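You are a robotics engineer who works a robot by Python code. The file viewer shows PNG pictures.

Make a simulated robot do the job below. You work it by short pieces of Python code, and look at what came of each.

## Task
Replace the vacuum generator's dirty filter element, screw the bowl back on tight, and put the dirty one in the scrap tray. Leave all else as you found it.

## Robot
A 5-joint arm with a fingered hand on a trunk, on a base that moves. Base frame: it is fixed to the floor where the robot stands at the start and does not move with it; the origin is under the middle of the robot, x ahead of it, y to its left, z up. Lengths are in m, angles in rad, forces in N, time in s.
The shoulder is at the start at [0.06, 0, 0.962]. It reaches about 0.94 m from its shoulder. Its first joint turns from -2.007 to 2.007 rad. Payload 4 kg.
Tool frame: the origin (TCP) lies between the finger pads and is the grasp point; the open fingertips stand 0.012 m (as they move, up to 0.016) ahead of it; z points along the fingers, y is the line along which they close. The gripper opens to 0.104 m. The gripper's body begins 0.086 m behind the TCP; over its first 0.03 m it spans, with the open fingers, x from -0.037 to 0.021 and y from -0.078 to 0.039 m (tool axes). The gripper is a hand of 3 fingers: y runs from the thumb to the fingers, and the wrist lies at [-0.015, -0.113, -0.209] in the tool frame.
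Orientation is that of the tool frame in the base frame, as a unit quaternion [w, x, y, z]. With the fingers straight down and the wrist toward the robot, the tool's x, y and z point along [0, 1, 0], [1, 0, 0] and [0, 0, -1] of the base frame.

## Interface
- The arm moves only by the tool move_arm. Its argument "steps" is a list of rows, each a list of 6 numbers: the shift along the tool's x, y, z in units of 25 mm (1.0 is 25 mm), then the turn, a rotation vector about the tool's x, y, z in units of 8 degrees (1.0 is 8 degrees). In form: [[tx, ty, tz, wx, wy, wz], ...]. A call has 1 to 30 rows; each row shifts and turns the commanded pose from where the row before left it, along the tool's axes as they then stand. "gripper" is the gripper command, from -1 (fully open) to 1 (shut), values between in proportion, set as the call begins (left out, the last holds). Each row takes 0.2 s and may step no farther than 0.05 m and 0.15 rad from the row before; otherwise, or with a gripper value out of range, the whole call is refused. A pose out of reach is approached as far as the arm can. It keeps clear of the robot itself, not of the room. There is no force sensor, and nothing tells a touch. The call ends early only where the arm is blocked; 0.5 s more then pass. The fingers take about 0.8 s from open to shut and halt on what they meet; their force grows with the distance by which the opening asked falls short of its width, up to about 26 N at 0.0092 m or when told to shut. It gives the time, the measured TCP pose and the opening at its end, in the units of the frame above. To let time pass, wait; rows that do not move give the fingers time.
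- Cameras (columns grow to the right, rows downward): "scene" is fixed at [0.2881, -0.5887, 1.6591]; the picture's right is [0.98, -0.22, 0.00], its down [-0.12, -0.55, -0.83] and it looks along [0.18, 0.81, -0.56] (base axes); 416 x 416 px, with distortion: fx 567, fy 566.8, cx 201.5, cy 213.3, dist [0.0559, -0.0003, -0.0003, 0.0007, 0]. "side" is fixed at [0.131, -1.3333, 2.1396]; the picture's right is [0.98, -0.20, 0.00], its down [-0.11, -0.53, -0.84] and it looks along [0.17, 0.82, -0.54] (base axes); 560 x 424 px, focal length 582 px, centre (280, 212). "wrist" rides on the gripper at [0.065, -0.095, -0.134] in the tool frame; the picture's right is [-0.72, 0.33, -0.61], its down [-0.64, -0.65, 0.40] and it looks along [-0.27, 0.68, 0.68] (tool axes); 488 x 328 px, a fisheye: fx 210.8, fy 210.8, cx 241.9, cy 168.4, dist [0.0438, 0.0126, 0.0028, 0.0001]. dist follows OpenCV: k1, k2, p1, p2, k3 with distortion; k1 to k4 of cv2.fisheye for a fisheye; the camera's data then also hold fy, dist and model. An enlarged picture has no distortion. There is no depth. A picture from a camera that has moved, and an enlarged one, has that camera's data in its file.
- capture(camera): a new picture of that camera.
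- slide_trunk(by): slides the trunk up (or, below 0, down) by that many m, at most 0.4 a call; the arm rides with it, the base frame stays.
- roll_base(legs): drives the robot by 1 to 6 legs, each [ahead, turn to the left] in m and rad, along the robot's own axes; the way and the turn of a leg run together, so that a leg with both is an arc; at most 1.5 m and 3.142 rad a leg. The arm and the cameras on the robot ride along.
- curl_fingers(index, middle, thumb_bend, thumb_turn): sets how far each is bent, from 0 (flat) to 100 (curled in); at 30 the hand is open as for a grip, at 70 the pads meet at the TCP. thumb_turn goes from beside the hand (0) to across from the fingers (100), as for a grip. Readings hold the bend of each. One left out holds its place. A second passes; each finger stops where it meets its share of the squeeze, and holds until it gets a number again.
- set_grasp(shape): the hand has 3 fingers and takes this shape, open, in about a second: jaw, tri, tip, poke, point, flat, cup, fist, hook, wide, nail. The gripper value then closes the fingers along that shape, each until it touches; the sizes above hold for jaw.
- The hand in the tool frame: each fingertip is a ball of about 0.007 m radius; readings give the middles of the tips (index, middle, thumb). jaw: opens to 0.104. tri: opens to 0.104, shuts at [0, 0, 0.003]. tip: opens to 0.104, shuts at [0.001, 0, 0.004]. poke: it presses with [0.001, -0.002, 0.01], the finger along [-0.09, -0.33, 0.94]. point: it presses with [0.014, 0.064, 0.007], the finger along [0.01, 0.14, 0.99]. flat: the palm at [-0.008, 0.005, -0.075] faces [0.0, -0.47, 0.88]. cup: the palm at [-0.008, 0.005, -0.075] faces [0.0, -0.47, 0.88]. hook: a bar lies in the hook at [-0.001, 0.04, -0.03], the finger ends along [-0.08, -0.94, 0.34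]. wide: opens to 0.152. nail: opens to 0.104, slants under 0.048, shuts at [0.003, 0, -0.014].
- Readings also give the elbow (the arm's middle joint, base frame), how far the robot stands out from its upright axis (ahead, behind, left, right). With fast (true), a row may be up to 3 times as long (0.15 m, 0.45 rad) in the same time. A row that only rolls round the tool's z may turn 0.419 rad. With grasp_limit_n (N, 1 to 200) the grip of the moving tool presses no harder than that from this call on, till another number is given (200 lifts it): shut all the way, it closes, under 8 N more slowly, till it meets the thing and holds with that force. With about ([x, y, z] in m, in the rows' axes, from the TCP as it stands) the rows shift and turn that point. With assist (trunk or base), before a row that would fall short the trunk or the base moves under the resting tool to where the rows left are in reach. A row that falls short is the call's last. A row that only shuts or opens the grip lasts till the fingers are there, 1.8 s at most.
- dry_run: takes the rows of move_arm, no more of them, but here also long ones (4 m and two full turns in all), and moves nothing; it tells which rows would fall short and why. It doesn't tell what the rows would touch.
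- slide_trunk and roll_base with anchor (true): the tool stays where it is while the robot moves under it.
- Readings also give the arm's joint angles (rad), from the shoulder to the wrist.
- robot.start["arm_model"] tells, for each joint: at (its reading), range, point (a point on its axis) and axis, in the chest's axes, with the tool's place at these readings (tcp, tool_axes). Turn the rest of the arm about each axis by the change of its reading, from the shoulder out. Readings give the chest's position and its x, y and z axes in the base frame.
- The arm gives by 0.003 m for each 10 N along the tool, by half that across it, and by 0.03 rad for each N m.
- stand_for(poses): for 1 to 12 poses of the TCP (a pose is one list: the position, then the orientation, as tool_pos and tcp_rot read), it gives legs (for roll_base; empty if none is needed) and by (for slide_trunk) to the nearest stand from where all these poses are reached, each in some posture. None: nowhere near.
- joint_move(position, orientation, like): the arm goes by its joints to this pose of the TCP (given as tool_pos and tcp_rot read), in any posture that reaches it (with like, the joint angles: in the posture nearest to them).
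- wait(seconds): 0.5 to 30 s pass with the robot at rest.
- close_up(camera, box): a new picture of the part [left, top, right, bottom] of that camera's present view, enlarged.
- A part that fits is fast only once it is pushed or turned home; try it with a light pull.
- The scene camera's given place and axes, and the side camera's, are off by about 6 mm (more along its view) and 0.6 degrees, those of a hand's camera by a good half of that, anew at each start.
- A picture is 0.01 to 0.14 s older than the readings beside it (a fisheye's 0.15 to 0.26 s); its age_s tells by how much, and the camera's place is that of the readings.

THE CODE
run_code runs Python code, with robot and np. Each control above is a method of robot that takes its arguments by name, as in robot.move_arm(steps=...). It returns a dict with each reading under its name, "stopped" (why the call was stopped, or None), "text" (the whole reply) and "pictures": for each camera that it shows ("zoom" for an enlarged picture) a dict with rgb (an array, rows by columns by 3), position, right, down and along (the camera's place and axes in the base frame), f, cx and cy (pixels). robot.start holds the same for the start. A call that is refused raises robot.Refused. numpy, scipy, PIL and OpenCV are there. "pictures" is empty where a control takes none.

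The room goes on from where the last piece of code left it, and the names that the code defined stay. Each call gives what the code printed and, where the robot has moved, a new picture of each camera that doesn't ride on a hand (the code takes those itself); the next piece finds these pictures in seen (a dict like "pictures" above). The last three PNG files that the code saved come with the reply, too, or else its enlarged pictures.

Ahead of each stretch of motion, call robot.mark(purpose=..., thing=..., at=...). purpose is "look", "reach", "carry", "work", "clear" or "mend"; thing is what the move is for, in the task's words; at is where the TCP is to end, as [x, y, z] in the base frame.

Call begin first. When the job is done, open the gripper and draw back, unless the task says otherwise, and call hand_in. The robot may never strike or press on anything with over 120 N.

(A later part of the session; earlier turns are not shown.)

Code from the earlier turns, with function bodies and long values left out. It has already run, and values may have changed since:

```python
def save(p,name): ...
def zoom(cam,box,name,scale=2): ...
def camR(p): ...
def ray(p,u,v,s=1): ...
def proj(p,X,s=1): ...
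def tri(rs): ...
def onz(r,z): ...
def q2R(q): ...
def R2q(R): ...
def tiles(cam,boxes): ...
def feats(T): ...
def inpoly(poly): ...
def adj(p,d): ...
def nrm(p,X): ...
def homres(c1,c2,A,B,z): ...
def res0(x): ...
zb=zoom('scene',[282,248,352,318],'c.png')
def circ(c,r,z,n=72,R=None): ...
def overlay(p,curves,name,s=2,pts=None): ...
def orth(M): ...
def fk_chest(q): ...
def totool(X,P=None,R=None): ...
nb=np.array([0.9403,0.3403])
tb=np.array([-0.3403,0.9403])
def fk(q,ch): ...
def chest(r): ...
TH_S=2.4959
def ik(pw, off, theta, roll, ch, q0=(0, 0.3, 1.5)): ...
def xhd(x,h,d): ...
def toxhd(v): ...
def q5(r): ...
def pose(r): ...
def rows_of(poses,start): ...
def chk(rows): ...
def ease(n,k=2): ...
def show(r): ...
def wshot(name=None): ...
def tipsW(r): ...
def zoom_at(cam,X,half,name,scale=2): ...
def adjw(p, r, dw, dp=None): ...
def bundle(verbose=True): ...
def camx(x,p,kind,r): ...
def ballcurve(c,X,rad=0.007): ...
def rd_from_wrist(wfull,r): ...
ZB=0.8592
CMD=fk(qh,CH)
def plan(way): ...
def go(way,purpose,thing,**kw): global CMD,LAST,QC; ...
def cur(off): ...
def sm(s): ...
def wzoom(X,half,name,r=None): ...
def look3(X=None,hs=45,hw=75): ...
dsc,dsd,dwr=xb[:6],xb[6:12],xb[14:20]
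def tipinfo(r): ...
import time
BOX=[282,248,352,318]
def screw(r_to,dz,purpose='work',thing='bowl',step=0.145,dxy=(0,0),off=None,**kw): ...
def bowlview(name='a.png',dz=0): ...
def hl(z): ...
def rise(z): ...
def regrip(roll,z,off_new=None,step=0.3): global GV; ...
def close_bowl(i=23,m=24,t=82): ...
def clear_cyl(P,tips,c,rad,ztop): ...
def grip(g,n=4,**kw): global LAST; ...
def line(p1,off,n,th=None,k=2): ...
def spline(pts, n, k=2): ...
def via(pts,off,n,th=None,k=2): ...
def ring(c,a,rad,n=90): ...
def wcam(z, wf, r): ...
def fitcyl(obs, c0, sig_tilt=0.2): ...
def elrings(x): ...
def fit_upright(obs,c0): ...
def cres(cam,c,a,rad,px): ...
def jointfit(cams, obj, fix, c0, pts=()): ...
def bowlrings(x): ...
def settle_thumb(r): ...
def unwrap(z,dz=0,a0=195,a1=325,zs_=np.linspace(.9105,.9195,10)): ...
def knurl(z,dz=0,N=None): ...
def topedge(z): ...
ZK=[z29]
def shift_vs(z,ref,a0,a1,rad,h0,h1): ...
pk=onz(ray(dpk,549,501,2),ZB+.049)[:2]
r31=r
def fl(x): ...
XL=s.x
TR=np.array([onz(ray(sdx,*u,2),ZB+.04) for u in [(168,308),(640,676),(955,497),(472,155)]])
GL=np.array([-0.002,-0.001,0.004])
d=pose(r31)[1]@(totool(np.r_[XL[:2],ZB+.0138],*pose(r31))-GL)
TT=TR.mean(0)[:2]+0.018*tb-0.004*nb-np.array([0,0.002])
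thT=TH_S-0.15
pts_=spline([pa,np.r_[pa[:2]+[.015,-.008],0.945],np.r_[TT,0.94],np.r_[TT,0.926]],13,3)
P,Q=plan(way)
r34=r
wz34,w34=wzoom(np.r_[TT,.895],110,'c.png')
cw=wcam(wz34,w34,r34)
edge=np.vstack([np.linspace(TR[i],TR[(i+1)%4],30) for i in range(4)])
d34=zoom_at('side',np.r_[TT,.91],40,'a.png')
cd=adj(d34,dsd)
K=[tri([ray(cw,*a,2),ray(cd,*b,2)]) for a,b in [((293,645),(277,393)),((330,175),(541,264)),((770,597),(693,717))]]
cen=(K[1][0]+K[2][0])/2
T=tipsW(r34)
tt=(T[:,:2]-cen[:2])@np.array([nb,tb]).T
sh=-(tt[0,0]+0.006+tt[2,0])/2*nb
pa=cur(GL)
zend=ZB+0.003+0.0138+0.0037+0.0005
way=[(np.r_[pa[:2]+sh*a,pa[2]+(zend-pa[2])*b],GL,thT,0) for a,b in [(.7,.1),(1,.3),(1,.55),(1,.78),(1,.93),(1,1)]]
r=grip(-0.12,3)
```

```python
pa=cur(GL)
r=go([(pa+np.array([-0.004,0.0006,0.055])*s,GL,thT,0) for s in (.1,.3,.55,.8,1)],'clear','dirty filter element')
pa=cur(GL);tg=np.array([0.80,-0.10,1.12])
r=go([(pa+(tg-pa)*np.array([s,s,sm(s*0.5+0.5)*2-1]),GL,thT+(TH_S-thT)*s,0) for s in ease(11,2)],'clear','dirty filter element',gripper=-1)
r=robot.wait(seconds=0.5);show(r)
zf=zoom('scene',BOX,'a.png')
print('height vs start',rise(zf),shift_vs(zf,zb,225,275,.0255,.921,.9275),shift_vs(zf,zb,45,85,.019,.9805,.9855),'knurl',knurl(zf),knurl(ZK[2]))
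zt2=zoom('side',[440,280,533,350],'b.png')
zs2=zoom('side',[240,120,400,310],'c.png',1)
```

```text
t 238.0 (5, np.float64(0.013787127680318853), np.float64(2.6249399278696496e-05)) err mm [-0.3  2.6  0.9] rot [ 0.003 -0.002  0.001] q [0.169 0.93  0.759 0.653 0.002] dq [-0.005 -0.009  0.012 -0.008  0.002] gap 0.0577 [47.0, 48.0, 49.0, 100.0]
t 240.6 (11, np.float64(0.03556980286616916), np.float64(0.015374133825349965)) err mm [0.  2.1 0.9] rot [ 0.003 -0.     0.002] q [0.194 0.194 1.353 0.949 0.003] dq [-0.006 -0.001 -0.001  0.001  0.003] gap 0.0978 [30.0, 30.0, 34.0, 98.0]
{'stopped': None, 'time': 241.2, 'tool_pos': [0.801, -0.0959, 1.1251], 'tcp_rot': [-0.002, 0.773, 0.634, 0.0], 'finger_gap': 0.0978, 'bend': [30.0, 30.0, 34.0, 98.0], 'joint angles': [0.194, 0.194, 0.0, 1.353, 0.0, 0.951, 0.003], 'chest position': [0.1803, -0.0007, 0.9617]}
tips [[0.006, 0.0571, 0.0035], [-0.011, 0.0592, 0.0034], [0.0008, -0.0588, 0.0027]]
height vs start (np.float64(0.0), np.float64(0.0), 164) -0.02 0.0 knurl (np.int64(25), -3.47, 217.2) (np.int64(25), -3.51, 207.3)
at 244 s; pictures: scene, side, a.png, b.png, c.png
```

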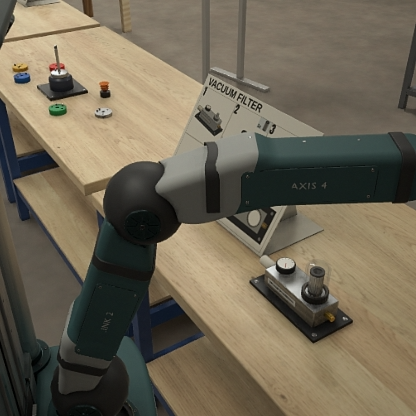

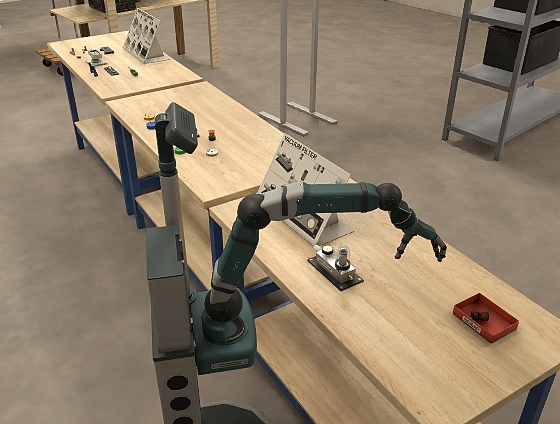

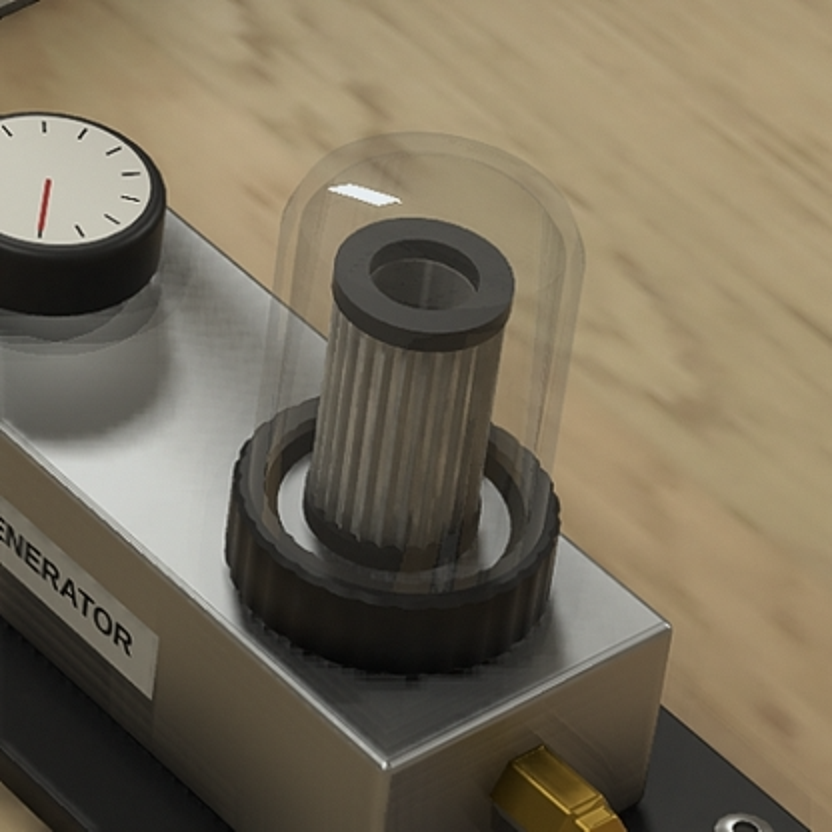

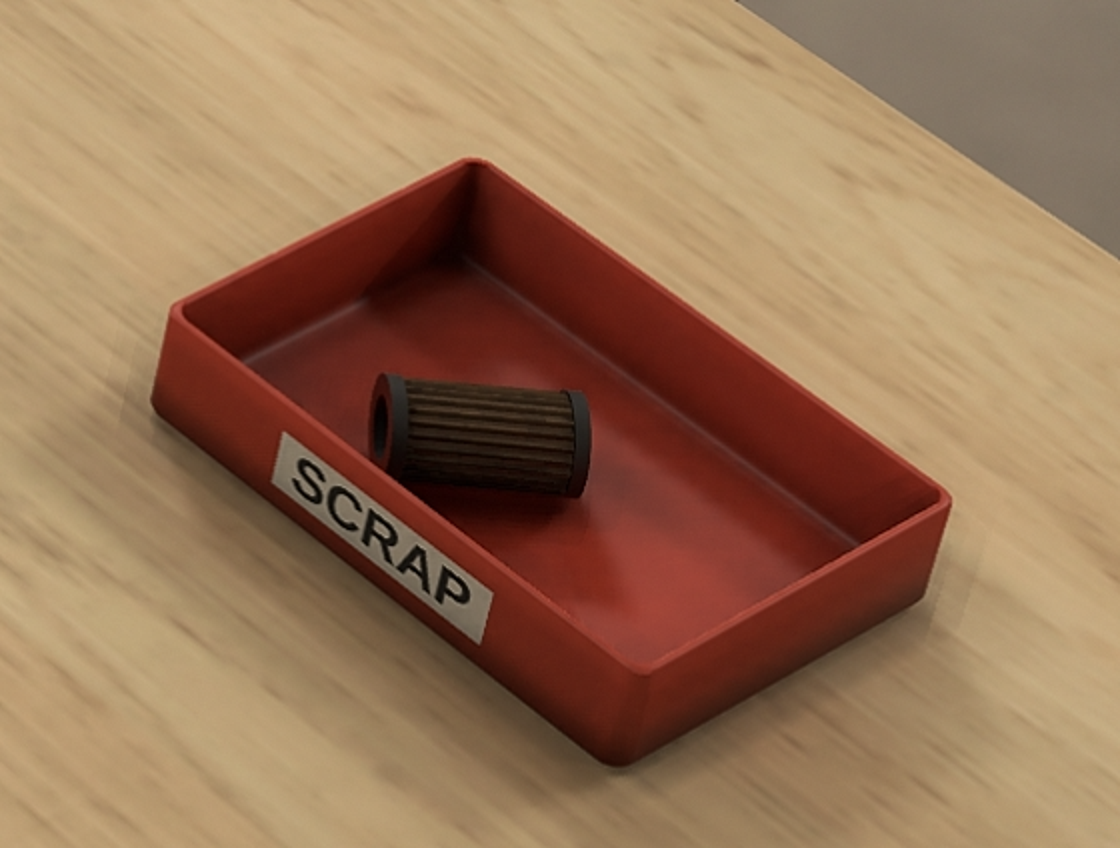

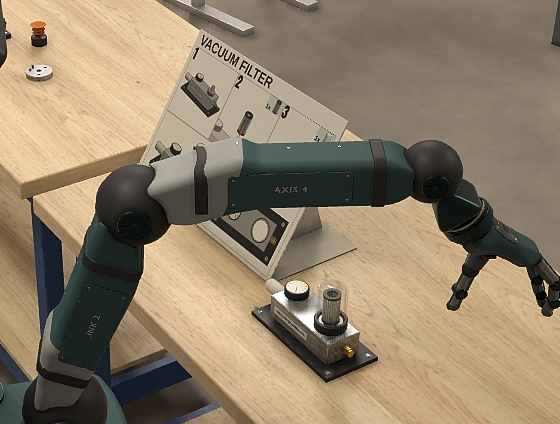

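Request:
hand_in()

```text
Handed in.
```

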